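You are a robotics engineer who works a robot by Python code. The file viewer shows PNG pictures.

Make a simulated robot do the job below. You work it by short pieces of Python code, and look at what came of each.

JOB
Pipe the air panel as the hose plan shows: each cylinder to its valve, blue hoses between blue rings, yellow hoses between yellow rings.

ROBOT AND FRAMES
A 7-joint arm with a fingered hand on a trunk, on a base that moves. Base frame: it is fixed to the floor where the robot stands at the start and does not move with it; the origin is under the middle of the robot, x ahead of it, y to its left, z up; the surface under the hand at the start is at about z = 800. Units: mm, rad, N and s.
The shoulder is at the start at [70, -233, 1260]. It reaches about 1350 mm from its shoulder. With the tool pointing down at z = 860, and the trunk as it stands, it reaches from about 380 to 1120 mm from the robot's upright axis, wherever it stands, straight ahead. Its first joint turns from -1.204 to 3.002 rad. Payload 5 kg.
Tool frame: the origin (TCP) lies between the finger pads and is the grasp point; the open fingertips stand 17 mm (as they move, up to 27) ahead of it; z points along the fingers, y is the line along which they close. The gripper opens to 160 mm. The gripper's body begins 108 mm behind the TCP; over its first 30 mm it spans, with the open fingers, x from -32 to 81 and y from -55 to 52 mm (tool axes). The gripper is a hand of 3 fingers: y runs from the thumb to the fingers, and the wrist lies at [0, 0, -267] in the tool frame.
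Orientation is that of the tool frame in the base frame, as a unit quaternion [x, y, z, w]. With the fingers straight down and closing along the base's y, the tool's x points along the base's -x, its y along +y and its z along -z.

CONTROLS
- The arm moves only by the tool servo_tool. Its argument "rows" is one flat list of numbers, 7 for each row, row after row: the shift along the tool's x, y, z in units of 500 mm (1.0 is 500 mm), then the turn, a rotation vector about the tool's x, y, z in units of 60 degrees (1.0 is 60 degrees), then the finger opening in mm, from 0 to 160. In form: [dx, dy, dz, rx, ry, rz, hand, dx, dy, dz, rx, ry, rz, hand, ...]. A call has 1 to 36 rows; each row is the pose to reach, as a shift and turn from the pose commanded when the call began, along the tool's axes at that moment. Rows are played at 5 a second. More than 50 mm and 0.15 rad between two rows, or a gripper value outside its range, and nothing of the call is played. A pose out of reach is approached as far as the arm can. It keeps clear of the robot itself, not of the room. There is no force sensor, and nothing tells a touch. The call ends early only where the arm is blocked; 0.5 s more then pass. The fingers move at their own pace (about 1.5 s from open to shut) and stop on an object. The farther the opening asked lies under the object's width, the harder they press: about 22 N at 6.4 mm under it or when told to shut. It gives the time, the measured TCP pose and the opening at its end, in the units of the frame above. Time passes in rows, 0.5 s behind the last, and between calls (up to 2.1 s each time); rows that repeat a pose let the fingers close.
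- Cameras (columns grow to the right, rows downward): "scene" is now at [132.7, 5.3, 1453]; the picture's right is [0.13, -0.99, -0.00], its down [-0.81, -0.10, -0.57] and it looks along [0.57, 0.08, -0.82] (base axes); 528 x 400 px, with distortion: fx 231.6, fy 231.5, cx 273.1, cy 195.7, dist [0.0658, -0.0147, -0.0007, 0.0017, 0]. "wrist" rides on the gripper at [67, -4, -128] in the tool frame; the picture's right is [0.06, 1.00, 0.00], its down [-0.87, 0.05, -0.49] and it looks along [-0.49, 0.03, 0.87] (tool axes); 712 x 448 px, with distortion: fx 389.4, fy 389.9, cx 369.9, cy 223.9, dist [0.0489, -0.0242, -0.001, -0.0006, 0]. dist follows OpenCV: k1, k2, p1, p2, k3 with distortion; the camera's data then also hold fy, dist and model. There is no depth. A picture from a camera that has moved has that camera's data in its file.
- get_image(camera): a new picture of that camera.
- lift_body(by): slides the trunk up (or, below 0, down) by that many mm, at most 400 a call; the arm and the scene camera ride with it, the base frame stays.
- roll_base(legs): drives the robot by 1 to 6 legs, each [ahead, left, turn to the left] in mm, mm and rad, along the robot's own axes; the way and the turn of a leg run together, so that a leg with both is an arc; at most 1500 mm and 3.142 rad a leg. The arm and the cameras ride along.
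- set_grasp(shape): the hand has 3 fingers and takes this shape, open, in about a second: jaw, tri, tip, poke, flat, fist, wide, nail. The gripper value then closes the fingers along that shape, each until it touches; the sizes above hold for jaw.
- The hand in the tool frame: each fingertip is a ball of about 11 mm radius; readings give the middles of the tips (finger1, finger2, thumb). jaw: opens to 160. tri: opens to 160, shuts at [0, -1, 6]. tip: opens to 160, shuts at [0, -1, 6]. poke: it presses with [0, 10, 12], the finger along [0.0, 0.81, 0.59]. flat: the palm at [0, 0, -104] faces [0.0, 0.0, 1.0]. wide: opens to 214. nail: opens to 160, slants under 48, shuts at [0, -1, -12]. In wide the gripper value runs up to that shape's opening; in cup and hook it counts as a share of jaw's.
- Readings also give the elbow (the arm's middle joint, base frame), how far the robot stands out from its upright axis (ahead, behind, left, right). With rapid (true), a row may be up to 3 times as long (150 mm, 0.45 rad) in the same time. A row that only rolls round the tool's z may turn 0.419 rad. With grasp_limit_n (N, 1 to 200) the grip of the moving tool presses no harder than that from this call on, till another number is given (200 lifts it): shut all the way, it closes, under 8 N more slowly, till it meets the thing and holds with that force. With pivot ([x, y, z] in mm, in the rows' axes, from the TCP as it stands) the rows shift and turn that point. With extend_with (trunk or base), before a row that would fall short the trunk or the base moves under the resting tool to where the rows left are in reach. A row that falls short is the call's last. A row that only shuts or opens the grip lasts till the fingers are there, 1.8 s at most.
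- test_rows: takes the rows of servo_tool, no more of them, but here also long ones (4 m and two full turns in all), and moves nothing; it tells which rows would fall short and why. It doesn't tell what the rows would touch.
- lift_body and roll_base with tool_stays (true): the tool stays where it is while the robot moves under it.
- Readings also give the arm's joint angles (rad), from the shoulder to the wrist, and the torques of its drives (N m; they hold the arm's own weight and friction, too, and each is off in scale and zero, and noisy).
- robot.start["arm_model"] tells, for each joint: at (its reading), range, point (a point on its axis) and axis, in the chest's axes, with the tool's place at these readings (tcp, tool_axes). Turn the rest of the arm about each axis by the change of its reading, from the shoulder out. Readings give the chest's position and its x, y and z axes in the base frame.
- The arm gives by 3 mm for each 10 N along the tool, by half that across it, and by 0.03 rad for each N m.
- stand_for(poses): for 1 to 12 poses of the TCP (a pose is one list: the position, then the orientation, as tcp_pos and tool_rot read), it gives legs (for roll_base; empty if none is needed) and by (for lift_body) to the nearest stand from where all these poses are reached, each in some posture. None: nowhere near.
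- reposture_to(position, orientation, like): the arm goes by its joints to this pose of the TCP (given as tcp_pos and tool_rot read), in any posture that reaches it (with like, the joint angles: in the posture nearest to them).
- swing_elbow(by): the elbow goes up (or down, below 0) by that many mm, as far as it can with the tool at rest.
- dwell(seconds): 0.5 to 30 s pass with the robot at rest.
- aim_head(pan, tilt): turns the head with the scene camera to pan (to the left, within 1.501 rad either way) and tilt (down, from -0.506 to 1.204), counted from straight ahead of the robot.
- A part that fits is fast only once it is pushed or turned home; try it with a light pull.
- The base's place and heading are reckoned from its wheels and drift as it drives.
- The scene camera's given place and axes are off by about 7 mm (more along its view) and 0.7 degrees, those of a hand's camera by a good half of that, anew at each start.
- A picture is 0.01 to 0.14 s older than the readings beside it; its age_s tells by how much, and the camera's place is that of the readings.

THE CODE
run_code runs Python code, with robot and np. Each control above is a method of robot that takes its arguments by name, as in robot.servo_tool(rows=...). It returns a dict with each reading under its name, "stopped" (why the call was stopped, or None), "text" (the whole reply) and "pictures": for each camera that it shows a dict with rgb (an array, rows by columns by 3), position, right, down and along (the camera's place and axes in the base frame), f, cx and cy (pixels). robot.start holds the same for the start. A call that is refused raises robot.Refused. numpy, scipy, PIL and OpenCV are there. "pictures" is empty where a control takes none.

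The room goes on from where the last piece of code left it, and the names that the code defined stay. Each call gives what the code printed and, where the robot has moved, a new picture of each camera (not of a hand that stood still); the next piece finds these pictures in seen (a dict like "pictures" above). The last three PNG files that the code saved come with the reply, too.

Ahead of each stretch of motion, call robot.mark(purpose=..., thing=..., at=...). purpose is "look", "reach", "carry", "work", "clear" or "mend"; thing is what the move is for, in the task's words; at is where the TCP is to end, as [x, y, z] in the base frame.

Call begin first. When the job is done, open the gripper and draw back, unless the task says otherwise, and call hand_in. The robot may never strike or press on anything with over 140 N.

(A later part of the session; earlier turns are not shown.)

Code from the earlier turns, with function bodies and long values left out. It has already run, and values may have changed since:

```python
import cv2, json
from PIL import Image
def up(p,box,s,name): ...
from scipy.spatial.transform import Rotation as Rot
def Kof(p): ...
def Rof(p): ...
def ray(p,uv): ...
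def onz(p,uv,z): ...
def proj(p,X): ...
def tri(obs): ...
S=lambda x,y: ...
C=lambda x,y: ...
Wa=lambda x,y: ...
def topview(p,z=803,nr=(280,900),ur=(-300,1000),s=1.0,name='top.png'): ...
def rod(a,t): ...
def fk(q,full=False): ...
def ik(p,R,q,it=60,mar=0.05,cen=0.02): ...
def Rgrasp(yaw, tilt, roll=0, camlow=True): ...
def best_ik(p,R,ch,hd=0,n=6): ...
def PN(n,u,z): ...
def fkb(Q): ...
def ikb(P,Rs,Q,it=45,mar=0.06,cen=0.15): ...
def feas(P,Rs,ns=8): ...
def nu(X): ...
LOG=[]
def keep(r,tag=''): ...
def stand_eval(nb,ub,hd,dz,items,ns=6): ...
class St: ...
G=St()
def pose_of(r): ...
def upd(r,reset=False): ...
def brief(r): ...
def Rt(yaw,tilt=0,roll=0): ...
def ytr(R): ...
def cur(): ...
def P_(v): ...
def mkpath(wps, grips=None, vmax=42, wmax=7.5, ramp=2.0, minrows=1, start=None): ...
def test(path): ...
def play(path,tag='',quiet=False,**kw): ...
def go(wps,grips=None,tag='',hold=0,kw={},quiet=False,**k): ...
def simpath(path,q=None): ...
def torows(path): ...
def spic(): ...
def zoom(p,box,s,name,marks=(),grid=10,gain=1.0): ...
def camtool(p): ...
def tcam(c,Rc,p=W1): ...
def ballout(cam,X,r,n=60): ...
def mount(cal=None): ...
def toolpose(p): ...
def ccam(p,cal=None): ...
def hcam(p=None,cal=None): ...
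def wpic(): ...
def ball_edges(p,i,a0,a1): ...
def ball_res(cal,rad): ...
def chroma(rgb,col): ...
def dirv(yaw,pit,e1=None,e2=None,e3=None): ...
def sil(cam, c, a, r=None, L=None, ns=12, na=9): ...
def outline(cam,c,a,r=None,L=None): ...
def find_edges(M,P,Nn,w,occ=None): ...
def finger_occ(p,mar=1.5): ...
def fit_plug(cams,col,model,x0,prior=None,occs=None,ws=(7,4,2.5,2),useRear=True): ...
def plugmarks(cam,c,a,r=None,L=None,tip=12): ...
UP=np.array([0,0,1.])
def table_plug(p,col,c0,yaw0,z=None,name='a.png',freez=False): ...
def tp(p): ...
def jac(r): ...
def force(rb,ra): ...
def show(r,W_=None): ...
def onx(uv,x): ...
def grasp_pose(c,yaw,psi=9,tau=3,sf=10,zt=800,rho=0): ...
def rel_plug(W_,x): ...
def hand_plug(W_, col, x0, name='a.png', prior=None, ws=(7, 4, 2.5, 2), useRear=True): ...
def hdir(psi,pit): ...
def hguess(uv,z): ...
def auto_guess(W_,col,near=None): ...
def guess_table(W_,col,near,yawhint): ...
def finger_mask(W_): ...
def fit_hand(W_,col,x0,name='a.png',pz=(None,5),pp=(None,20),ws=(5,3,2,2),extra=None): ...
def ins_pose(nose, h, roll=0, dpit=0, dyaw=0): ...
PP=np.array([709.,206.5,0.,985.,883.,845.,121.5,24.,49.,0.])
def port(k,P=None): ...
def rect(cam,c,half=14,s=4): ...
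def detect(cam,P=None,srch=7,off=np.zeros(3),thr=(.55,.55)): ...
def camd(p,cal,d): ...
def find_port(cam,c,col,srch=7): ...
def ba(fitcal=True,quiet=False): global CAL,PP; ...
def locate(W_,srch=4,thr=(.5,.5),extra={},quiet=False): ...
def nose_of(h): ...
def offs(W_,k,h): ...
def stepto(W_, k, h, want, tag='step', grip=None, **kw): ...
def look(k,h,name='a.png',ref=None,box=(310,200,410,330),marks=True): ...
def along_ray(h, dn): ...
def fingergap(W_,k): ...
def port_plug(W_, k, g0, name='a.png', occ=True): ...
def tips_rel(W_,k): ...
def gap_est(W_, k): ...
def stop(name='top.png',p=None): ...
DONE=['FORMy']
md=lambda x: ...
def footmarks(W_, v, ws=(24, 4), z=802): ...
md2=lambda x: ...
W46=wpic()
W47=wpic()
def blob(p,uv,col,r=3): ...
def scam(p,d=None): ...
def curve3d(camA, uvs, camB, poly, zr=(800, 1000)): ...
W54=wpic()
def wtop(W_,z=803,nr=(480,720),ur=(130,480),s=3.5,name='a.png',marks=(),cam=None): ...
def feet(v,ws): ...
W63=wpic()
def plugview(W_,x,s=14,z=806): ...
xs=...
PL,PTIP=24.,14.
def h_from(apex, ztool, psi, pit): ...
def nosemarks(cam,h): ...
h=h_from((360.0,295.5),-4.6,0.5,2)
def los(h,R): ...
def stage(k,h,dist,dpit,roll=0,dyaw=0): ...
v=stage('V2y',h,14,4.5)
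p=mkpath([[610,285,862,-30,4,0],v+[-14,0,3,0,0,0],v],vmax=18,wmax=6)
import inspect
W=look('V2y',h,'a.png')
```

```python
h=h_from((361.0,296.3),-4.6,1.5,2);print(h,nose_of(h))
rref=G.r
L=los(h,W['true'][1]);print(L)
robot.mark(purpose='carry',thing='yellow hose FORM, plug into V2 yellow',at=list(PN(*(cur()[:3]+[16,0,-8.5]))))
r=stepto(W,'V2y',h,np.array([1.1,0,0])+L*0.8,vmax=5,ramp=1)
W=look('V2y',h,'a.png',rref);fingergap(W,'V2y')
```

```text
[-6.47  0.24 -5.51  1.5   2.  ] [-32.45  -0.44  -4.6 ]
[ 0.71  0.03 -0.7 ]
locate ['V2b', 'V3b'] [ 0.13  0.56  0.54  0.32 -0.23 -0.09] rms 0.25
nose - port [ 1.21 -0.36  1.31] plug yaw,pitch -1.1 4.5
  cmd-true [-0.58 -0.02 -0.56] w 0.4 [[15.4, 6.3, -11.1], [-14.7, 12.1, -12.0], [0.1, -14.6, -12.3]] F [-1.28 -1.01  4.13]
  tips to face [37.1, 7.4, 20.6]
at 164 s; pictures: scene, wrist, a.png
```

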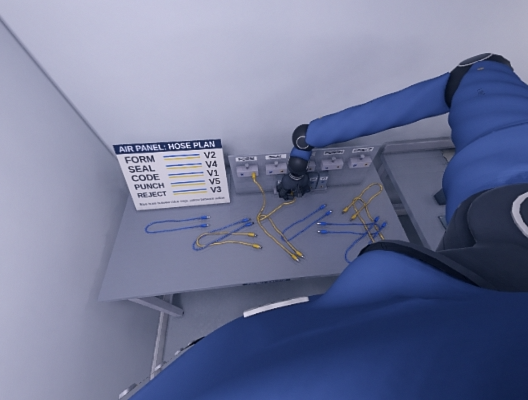

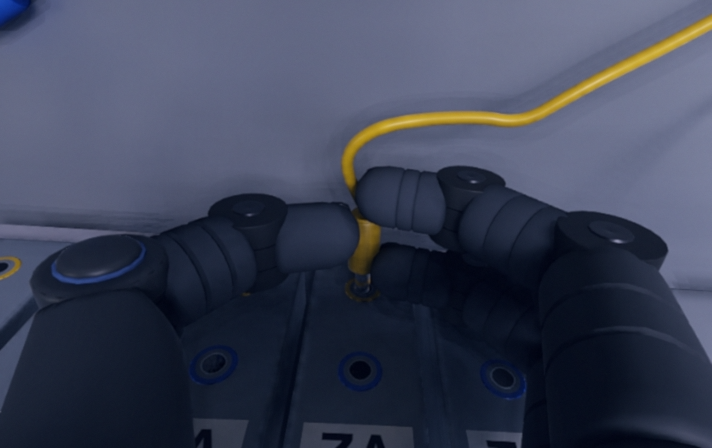

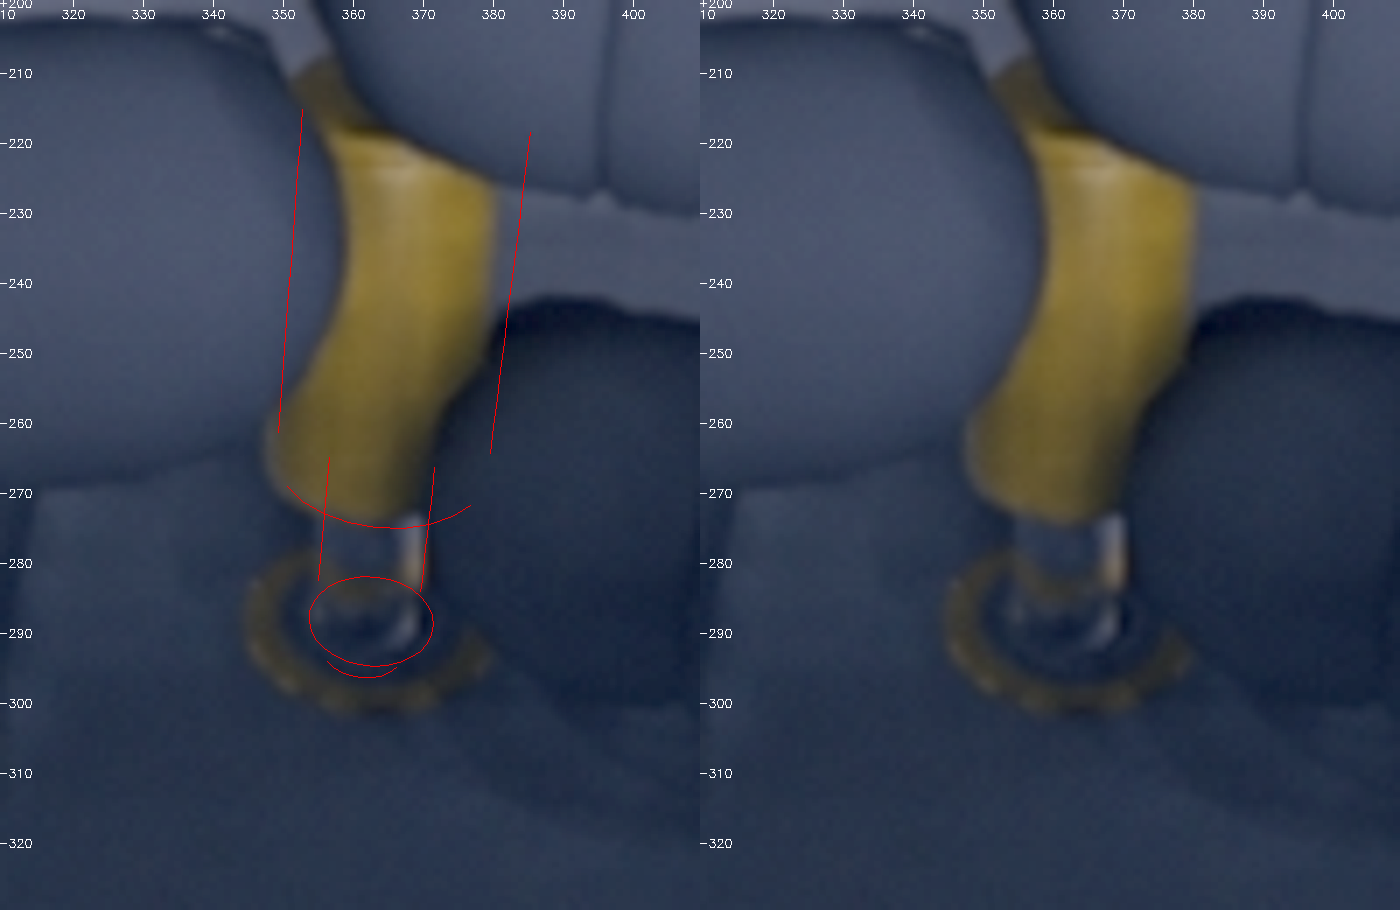

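```python
v=cur();v[:3]+=[6.5,0.2,0.6]
r=go([v],None,'push',quiet=True,vmax=4,ramp=1)
W=look('V2y',h,'a.png',rref);fingergap(W,'V2y');print(gap_est(W,'V2y'));tips_rel(W,'V2y')
```

```text
locate ['V2b', 'V3b'] [-0.17 -0.01  1.11  0.79 -0.41 -0.71] rms 0.54
nose - port [ 6.57 -0.32  0.79] plug yaw,pitch -0.9 4.6
  cmd-true [0.55 0.26 0.6 ] w 0.5 [[14.8, 4.9, -12.0], [-14.7, 12.1, -12.0], [0.1, -14.6, -12.3]] F [-6.01 -0.36  5.51]
  tips to face [31.2, 2.1, 15.2]
10.0
  tips rel port [[-41.3, 3.9, 2.7], [-12.2, 11.8, 6.1], [-26.3, -15.3, 4.8]]
at 166 s; pictures: scene, wrist, a.png
```

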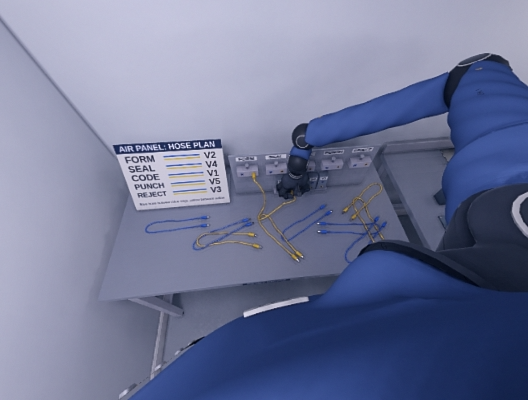

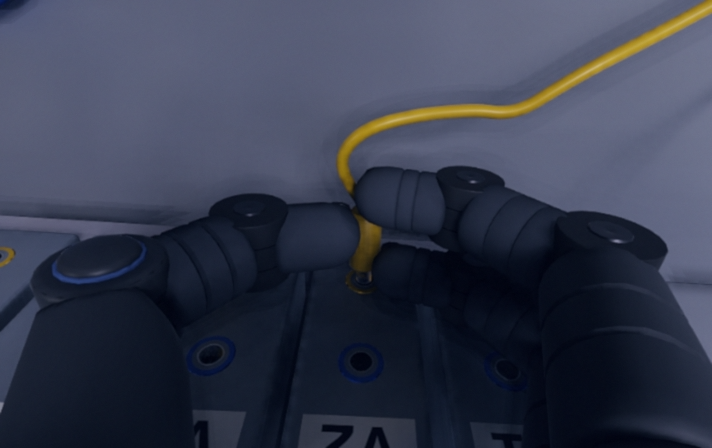

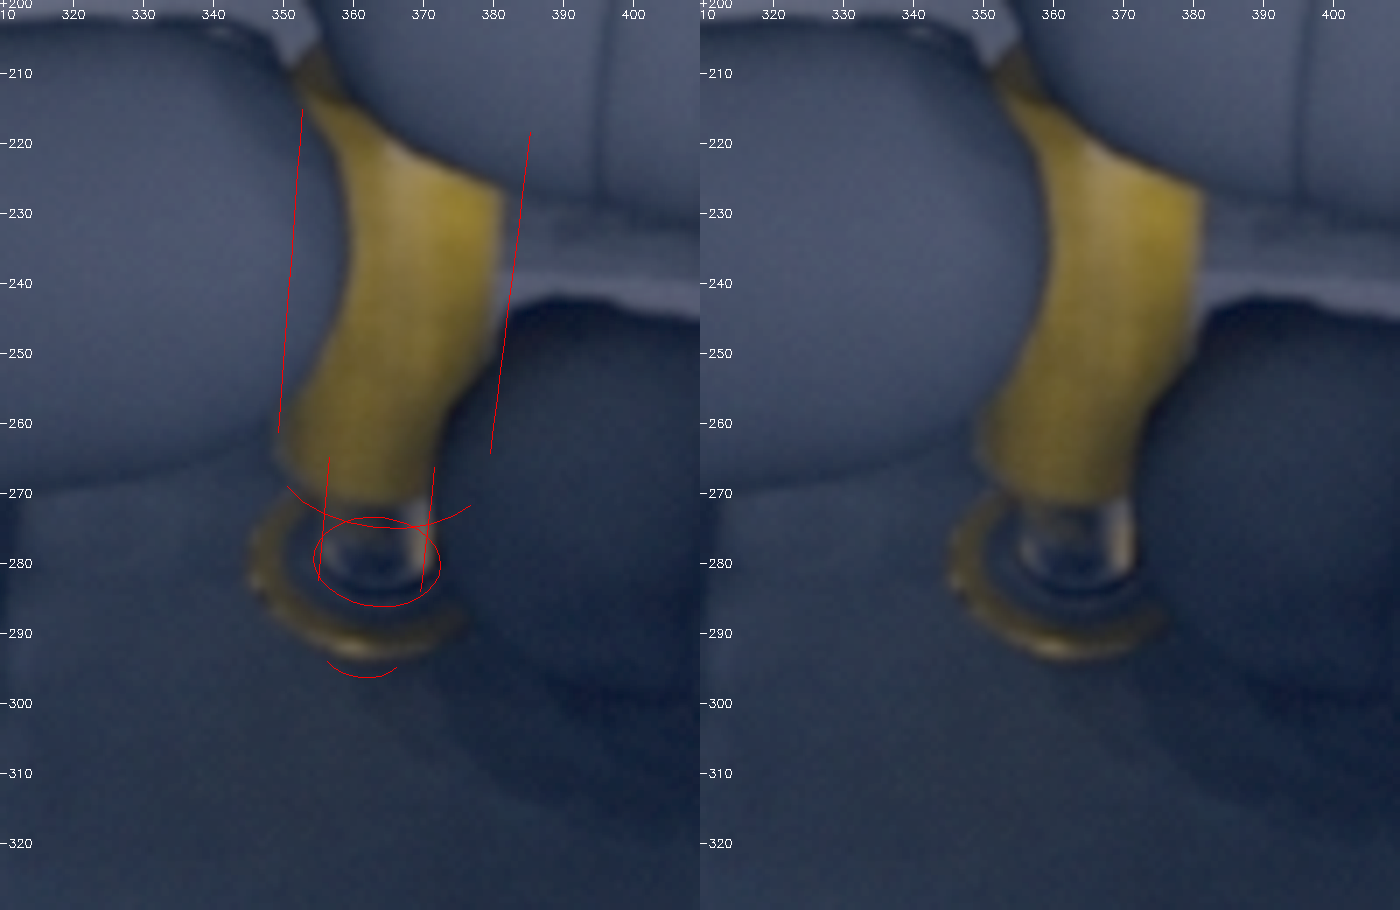

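```python
v=cur();v[:3]+=[1.5,0.1,1.8]
r=go([v],None,'push',quiet=True,vmax=4,ramp=1)
W=look('V2y',h,'a.png',rref);fingergap(W,'V2y');print(gap_est(W,'V2y'));tips_rel(W,'V2y')
```

```text
locate ['V2b', 'V3b'] [-0.47 -1.14 -0.21  0.36 -0.03 -0.62] rms 0.4
nose - port [ 8.39 -0.69  2.59] plug yaw,pitch -1.1 4.6
  cmd-true [0.23 0.67 0.6 ] w 0.4 [[14.8, 4.9, -12.0], [-14.7, 13.0, -10.4], [0.1, -14.6, -12.3]] F [-2.04  2.34 -4.58]
  tips to face [29.4, 0.1, 13.4]
6.9
  tips rel port [[-39.5, 3.6, 4.5], [-10.2, 12.4, 6.3], [-24.5, -15.5, 6.6]]
at 166 s; pictures: scene, wrist, a.png
```

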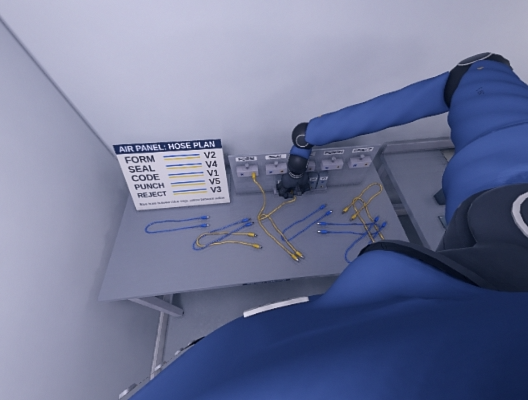

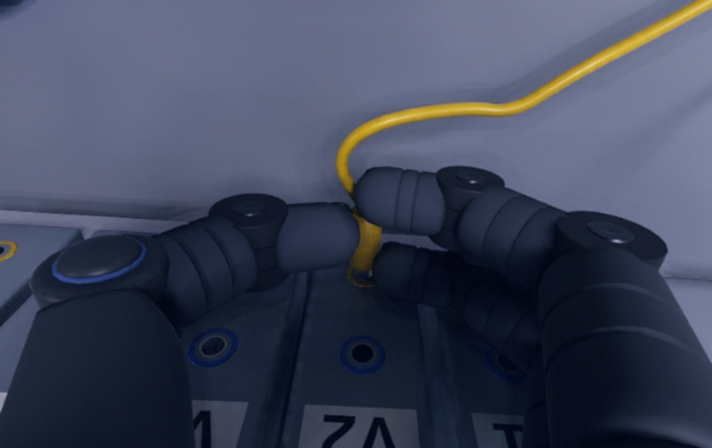

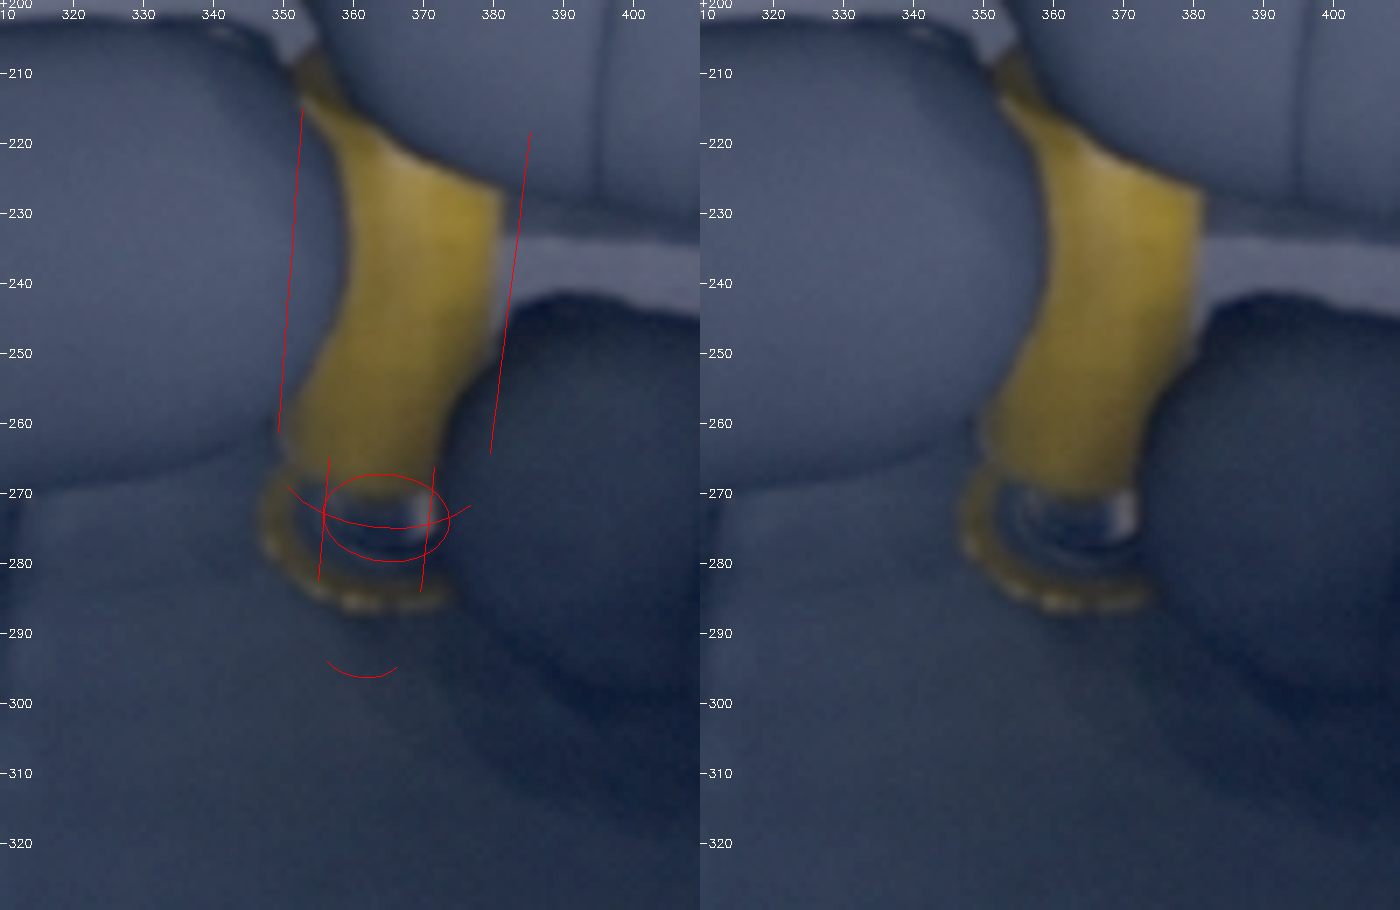

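```python
pf=port('FORMy')
for i,(tag,r_) in enumerate(LOG):
    p=nu(np.array(r_['tcp_pos']))
    if np.linalg.norm(p-pf)<70:
        R_=Rot.from_quat(r_['tool_rot']).as_matrix()
        print(i,tag,(p-pf).round(1),ytr(R_).round(1),r_['gripper_width'],[(nu(np.array(r_['tcp_pos'])+R_@T)-pf).round(1).tolist() for T in r_['fingertips']])
print(nu(G.p)-port('V2y'),cur()-np.r_[port('V2y'),0,0,0])
```

```text
33 approach [-52.5  -0.8  -6. ] [ 2.8 11.1 -0.4] 0.0 [[-69.9, 4.8, 2.6], [-41.2, 11.7, 8.2], [-54.7, -15.8, 7.1]]
34 step [-37.1   2.3  -4.7] [ 2.8 11.1 -0.4] 0.0 [[-54.6, 7.8, 3.9], [-25.8, 14.7, 9.5], [-39.3, -12.8, 8.4]]
35 step [-33.1  -0.4  -7.3] [ 2.8 11.1 -0.4] 0.0 [[-50.6, 5.1, 1.3], [-21.8, 12.1, 6.9], [-34.2, -15.1, 5.3]]
36 in [-28.4   0.3  -8.1] [ 2.8 11.1 -0.4] 0.0 [[-45.6, 4.1, 0.7], [-17.1, 12.8, 6.1], [-29.5, -14.4, 4.5]]
37 ease [-29.7  -0.4  -8.8] [ 2.8 11.1 -0.4] 0.0 [[-46.9, 3.4, -0.0], [-17.7, 12.7, 5.3], [-30.8, -15.1, 3.8]]
38 in [-29.3  -0.1  -9.3] [ 2.8 11.1 -0.4] 0.0 [[-46.5, 3.6, -0.5], [-16.9, 12.3, 5.8], [-30.4, -14.8, 3.3]]
39 back [-30.4  -0.1  -7.2] [ 2.8 11.1 -0.4] 0.0 [[-47.6, 3.7, 1.6], [-18.0, 12.4, 7.9], [-31.5, -14.7, 5.4]]
40 back [-35.    0.9  -8.6] [ 2.8 11.1 -0.4] 0.0 [[-52.2, 4.6, 0.2], [-22.7, 13.3, 6.5], [-36.1, -13.8, 4.0]]
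41 in [-31.4   0.2  -7.7] [ 2.8 11.1 -0.4] 0.0 [[-48.6, 3.9, 1.1], [-19.1, 12.6, 7.4], [-32.5, -14.5, 4.9]]
42 in [-29.2   1.2  -8.5] [ 2.8 11.1 -0.4] 0.0 [[-46.4, 4.9, 0.3], [-16.9, 13.6, 6.6], [-30.3, -13.5, 4.1]]
43 retry [-28.4   1.5  -9.5] [ 2.6 11.1 -0.5] 0.0 [[-45.6, 5.3, -0.7], [-16.0, 13.9, 5.6], [-29.5, -13.2, 3.1]]
44 in [-25.4   2.   -9.1] [ 2.8 11.2 -0.4] 0.0 [[-42.7, 5.7, -0.3], [-13.1, 14.4, 6.0], [-26.6, -12.7, 3.5]]
45 in [-23.4   2.3  -8.3] [ 2.8 11.2 -0.4] 0.0 [[-40.7, 6.0, 0.5], [-11.1, 14.7, 6.8], [-24.6, -12.4, 4.3]]
46 ease open [-21.5  -0.5  -9.8] [ 2.8 11.2 -0.4] 11.8 [[-39.5, 16.8, -1.7], [-10.6, 16.7, 4.6], [-22.7, -17.8, 2.9]]
47 slide back [-43.1  -0.6 -11.9] [ 2.7 11.3 -0.5] 12.7 [[-61.0, 16.1, -3.4], [-32.2, 16.6, 2.5], [-44.9, -19.2, 0.8]]
48 regrip [-43.2  -0.3 -11.7] [ 2.8 11.2 -0.4] 0.3 [[-59.9, 4.3, -4.5], [-31.4, 12.9, 1.5], [-44.7, -9.0, 0.7]]
49 push [-40.3   1.4 -12.2] [ 2.8 11.2 -0.4] 0.3 [[-57.0, 5.9, -5.0], [-28.9, 13.4, 3.1], [-41.8, -7.3, 0.2]]
50 push [-36.1   2.3 -10. ] [ 2.8 11.2 -0.4] 0.3 [[-53.8, 7.8, -1.7], [-23.9, 12.6, 5.5], [-37.5, -6.8, 2.8]]
51 push [-31.4   1.2 -11.5] [ 2.8 11.2 -0.4] 0.3 [[-48.8, 6.4, -5.0], [-19.2, 11.5, 4.0], [-32.8, -7.9, 1.3]]
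52 push [-30.8   1.  -11.3] [ 2.8 11.2 -0.4] 0.3 [[-48.2, 6.3, -4.8], [-18.6, 11.3, 4.2], [-33.4, -7.6, 1.5]]
53 pull [-35.6   1.1 -10.4] [ 2.8 11.2 -0.4] 0.3 [[-52.4, 6.2, -2.6], [-24.2, 12.3, 4.3], [-37.7, -7.6, 2.9]]
54 release [-47.7   0.7  19.5] [ 2.8 11.2 -0.4] 24.5 [[-65.6, 22.4, 28.5], [-36.4, 24.2, 33.6], [-47.9, -24.0, 32.6]]
[-24.04  -0.36  -5.45] [-23.09  -0.31  -5.1    1.32   6.5   -0.06]
at 166 s; pictures: none, as the robot has not moved
```

```python
def slide_back(k,W_,gap,w=13):
    o=tips_rel(W_,k);v=cur();d=np.array([-(gap+24+10.5)-o[2,0],0,1.0-o[2,2]]);d[1]=-((o[1,1]+o[2,1])/2+1.3);print('slide',d)
    v1=v.copy();v1[:3]+=[-.5,d[1],d[2]*.3];v2=v.copy();v2[:3]+=d
    p=np.vstack([np.r_[v1,w],np.r_[v1,w],mkpath([v2],[w],vmax=9,ramp=1,start=v1)]);p[:,6]=w
    return play(p,'slide back',True)
robot.mark(purpose='work',thing='yellow hose FORM, push plug home in V2 yellow',at=list(PN(*(port('V2y')+[-31,0,-10]))))
r=slide_back('V2y',W,7.3)
W=look('V2y',h,'a.png',rref);print(gap_est(W,'V2y'));tips_rel(W,'V2y')
```

```text
tips rel port [[-39.5, 3.6, 4.5], [-10.2, 12.4, 6.3], [-24.5, -15.5, 6.6]]
slide [-17.29   0.29  -5.58]
locate ['V1b', 'V2b', 'V3y', 'V3b'] [-0.03 -0.61  0.32  0.28 -0.72  0.29] rms 0.5
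nose - port [-7.07 -0.07 -2.22] plug yaw,pitch -1.2 4.8
  cmd-true [-1.62  0.28 -0.07] w 13.0 [[15.0, 16.3, -12.3], [-15.0, 17.7, -10.8], [0.3, -19.0, -12.7]] F [ 0.77 -1.28  3.68]
7.3
  tips rel port [[-55.4, 15.7, -0.2], [-25.5, 17.7, 1.8], [-40.2, -19.3, 2.0]]
at 168 s; pictures: scene, wrist, a.png
```

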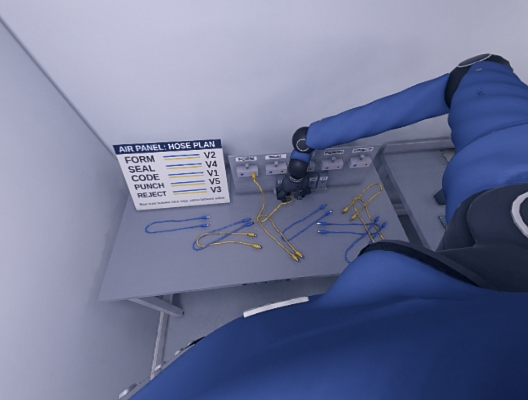

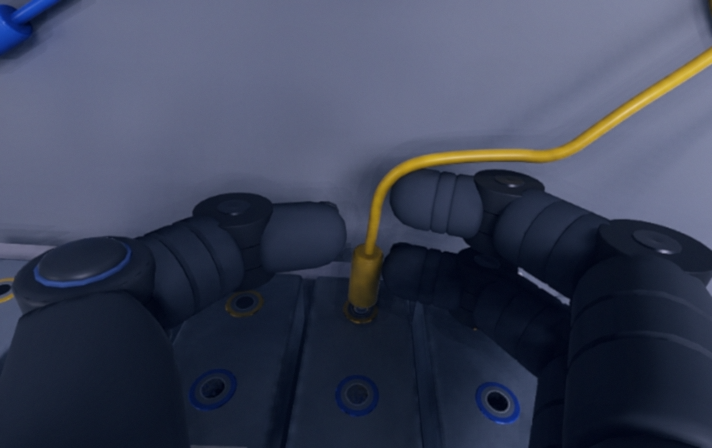

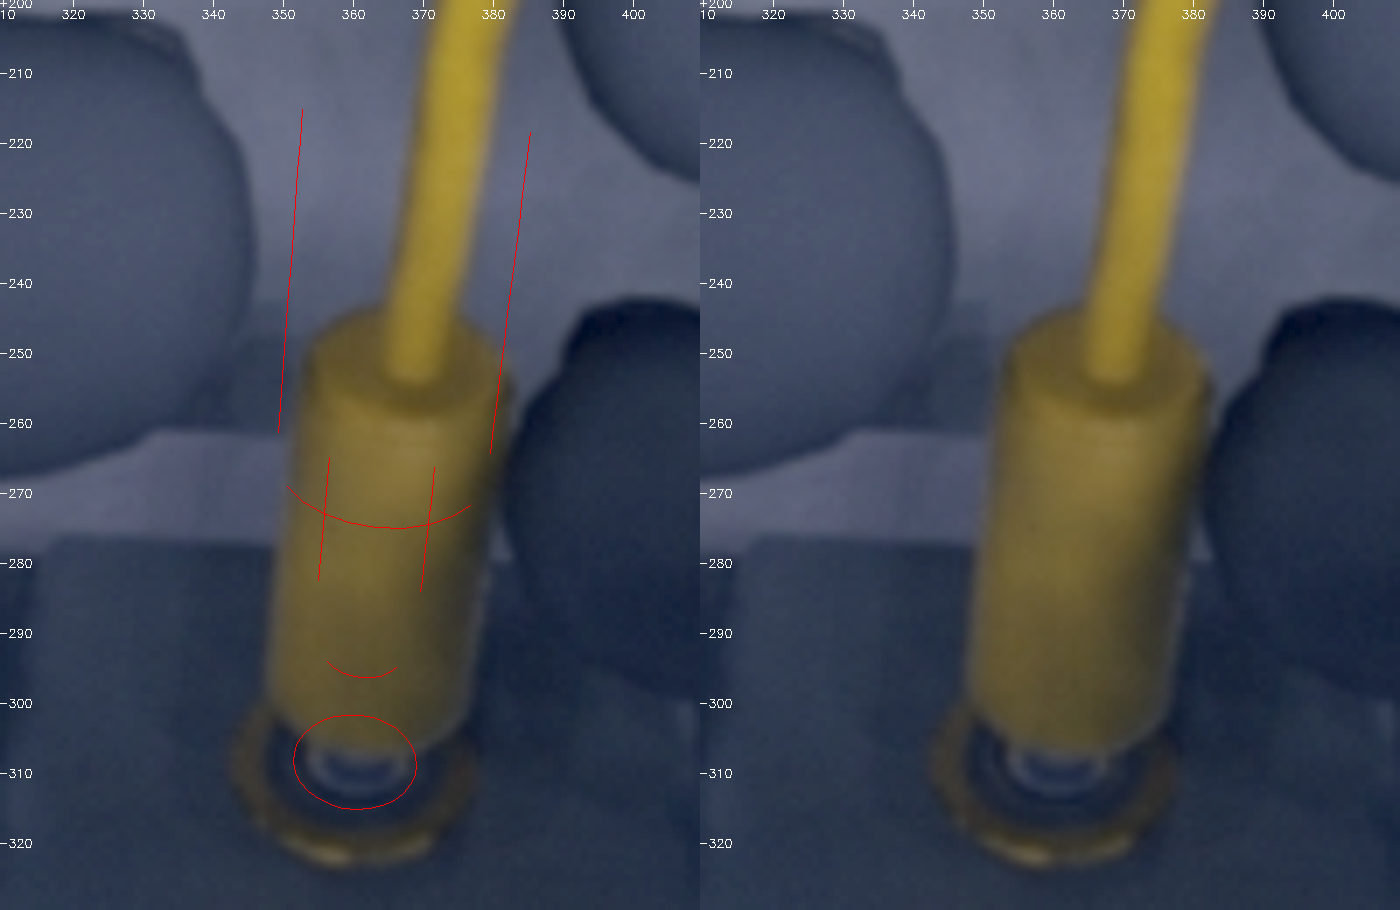

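```python
v=cur();v[:3]+=[-2.0,0,-.5]
r=play([np.r_[v,13],np.r_[v,0],np.r_[v,0],np.r_[v,0]],'regrip',True,grasp_limit_n=5);rg=r
W=wpic();locate(W,quiet=True);o=tips_rel(W,'V2y');print(gap_est(W,'V2y'),r['gripper_width'])
v=cur();d=-33.4-o[2,0]+6.5;print(d);v[:3]+=[d,0,0.5]
r=go([v],[0],'push',quiet=True,vmax=4,ramp=1)
W=look('V2y',h,'a.png',rg);print(gap_est(W,'V2y'));tips_rel(W,'V2y')
```

```text
tips rel port [[-56.7, 6.3, -1.4], [-28.4, 12.9, 2.4], [-42.8, -10.9, 0.8]]
8.6 0.1
15.903477182878284
locate ['V2b'] [ 0.24 -0.63  0.7  -0.13 -0.18 -0.12] rms 0.35
nose - port [ 1.79 -0.03 -2.  ] plug yaw,pitch -0.9 4.5
  cmd-true [ 3.46  0.37 -0.42] w 0.1 [[14.6, 5.7, -10.5], [-16.6, 13.1, -12.0], [0.4, -8.9, -13.4]] F [-21.01  -2.67  10.41]
-1.5
  tips rel port [[-45.8, 4.9, -1.5], [-15.1, 13.1, 3.5], [-31.6, -9.3, 3.0]]
at 172 s; pictures: scene, wrist, a.png
```

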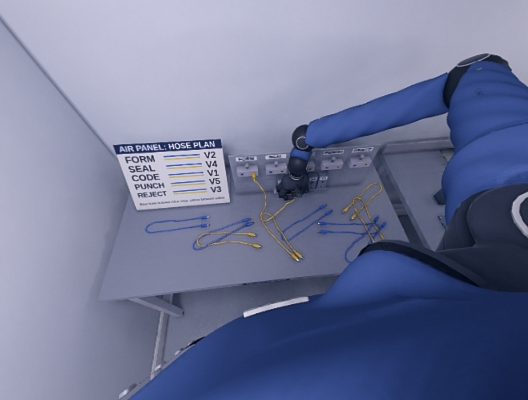

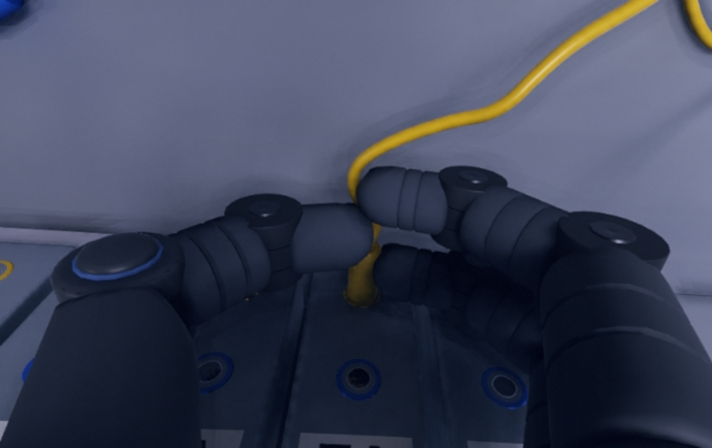

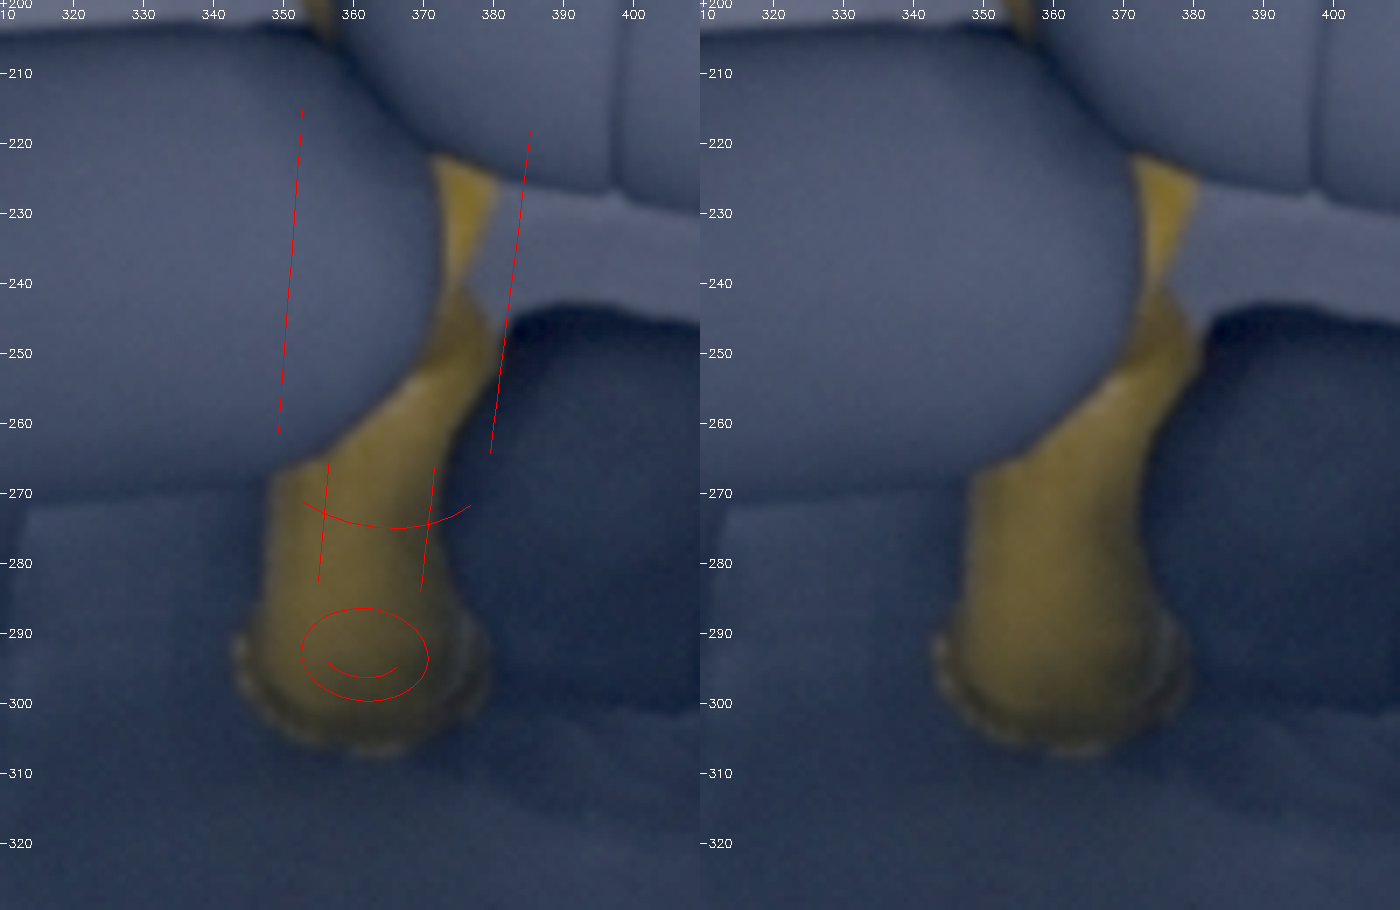

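```python
v=cur();v[:3]+=[-10,0,0]
r=go([v],[0],'pull',quiet=True,vmax=5,ramp=1)
W=look('V2y',h,None,rg);print(gap_est(W,'V2y'));tips_rel(W,'V2y')
S=spic();stop('top.png',S);zoom(S,(120,130,400,280),5,'b.png',gain=1.2)
```

```text
locate ['V2b'] [ 0.14  0.21  0.12  0.02 -0.05  0.06] rms 0.08
nose - port [-2.18  0.47 -1.92] plug yaw,pitch -1.0 4.5
  cmd-true [-2.57 -0.16 -0.51] w 0.1 [[14.6, 5.7, -10.5], [-16.6, 13.1, -12.0], [0.4, -8.9, -13.4]] F [ 2.02 -0.92  1.99]
-1.4
  tips rel port [[-49.7, 5.5, -1.4], [-19.1, 13.6, 3.6], [-35.6, -8.8, 3.1]]
at 173 s; pictures: scene, wrist, top.png, b.png
```

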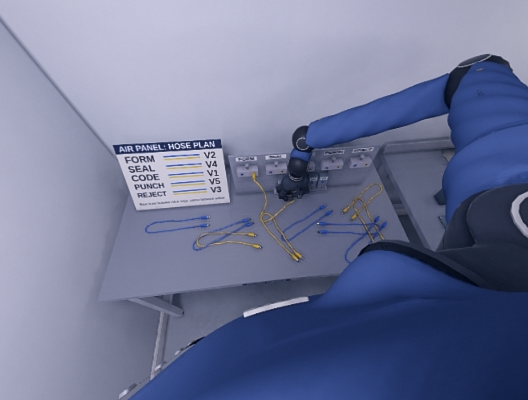

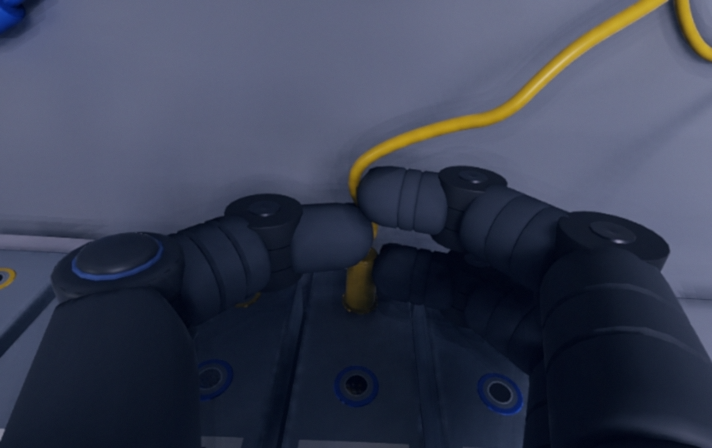

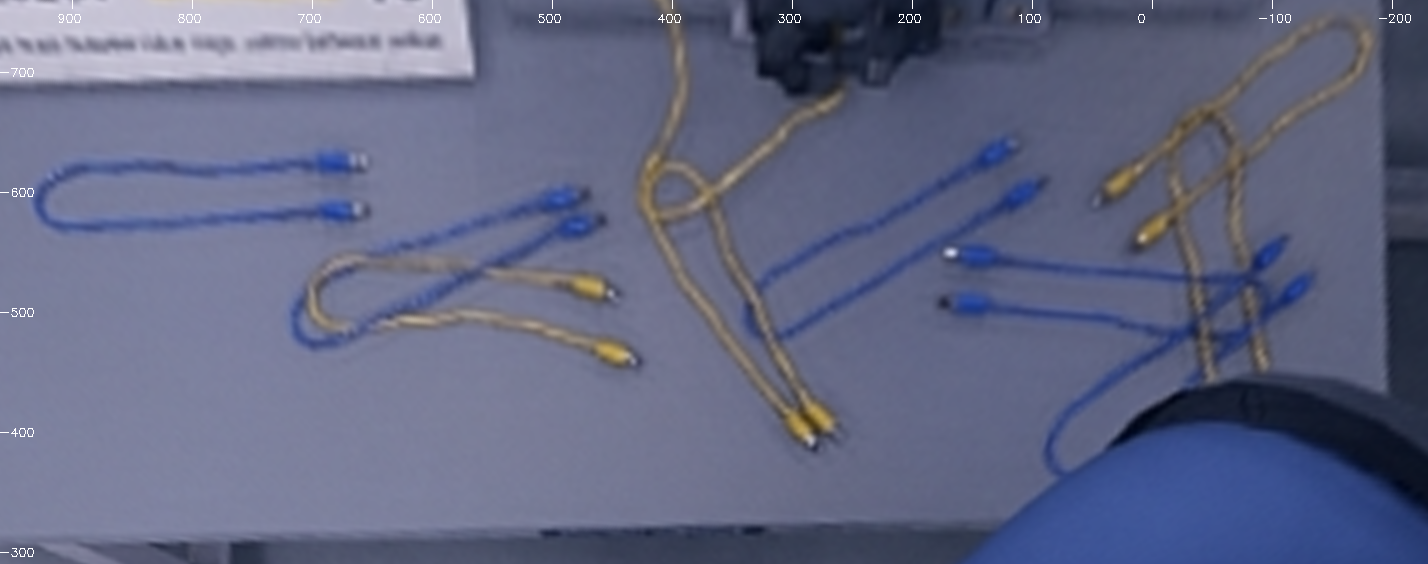

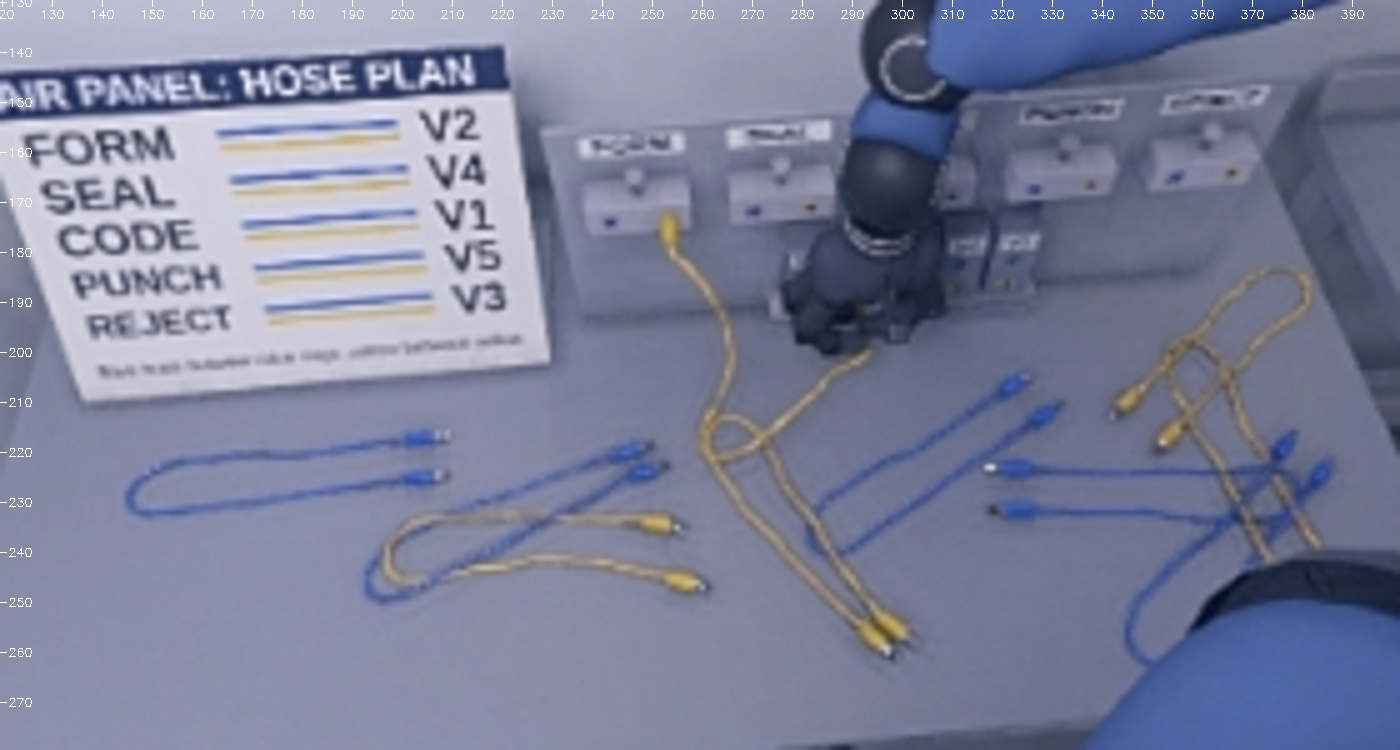

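```python
DONE.append('V2y')
c_=scam(S)
wtop(S,806,(340,520),(200,400),5,'a.png',cam=c_)
for uv in [(294.7,256.6),(298,254.5)]: print(nu(onz(c_,uv,806)))
v0=cur()
wps=[v0+[-6,0,2,0,0,0],v0+[-14,0,35,0,0,0],[590,270,950,30,3,0],[470,290,960,160,1,0],[425,292,900,230,2,0]]
p=mkpath(wps,[20,26,40,72,72]);print(len(p));simpath(p)
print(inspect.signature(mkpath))
```

```text
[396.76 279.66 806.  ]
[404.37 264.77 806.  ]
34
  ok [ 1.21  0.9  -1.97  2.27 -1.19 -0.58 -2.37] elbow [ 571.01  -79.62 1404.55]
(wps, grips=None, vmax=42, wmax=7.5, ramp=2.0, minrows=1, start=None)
at 173 s; pictures: a.png
```

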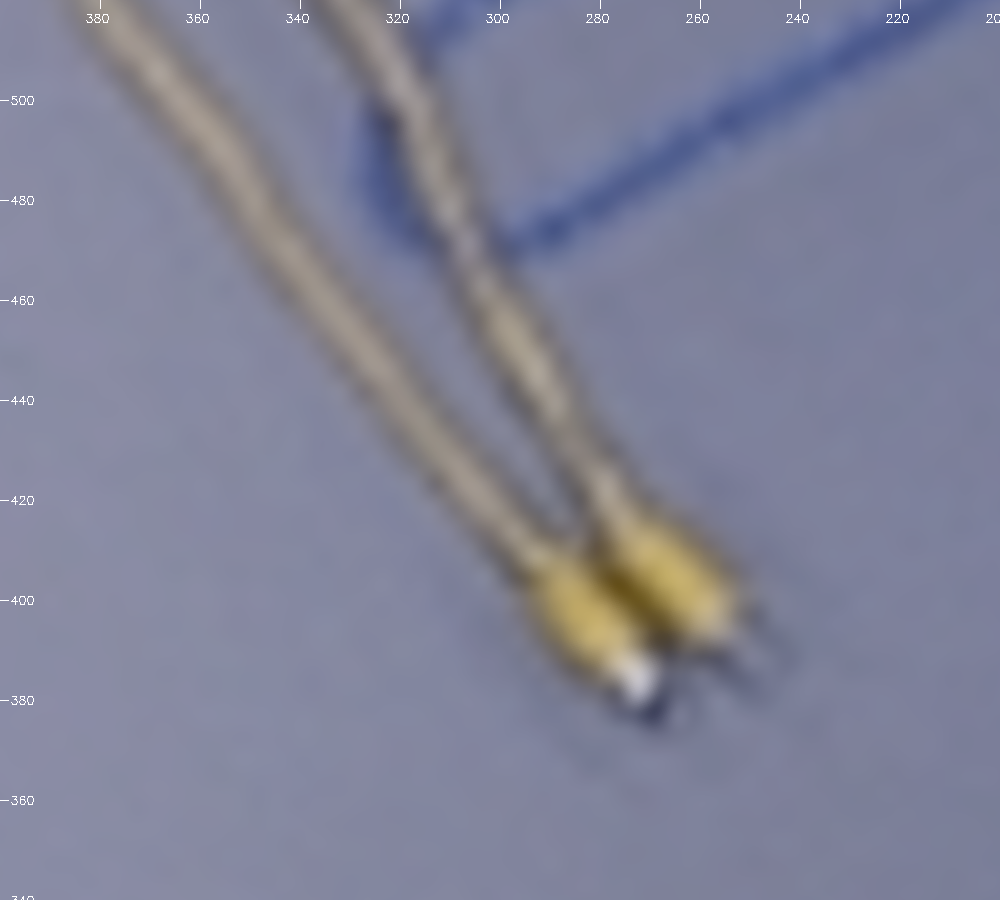

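```python
v0=cur()
robot.mark(purpose='clear',thing='yellow hose FORM',at=list(PN(*(v0[:3]+[-10,0,45]))))
p=np.vstack([np.r_[v0+[-3,0,0,0,0,0],0],np.r_[v0+[-3,0,0,0,0,0],22],np.r_[v0+[-3,0,2,0,0,0],24],np.r_[v0+[-4,0,18,0,0,0],24],np.r_[v0+[-10,0,45,0,0,0],26]])
r=play(p,'release',True)
W=wpic();locate(W);print(gap_est(W,'V2y'));Image.fromarray(W['rgb']).save('a.png')
robot.mark(purpose='reach',thing='yellow hose for CODE',at=list(PN(402,335,875)))
r=go([[600,268,950,25,4,0],[470,305,945,140,1,0],[402,335,875,216,0,0]],[34,60,72],'to y3')
W=wpic();wtop(W,806,(330,520),(200,400),5,'b.png')
```

```text
locate ['V2b', 'V3b', 'V5y'] [-1.52  0.33  0.08 -1.35  0.34  0.4 ] rms 0.58
-1.2
t 181.2 nuz [403.15 332.58 875.8 ] ytr [-143.89   -0.      0.  ] w 72.5 tips [[15.4, 46.9, 7.2], [-14.4, 46.0, 6.0], [-0.2, -48.7, 5.0]] stopped None
   q [1.295, 0.744, -2.166, 2.265, -1.047, -0.644, -2.026] tau [32.54, 8.43, 10.87, 3.86, 0.42, 0.27, -0.49] elbow [ 610.78    3.03 1413.1 ] trunk [-942.0, -3.0]
   err nuz [ 1.15 -2.42  0.8 ] ang [0.11 0.   0.  ]
at 181 s; pictures: scene, wrist, a.png, b.png
```

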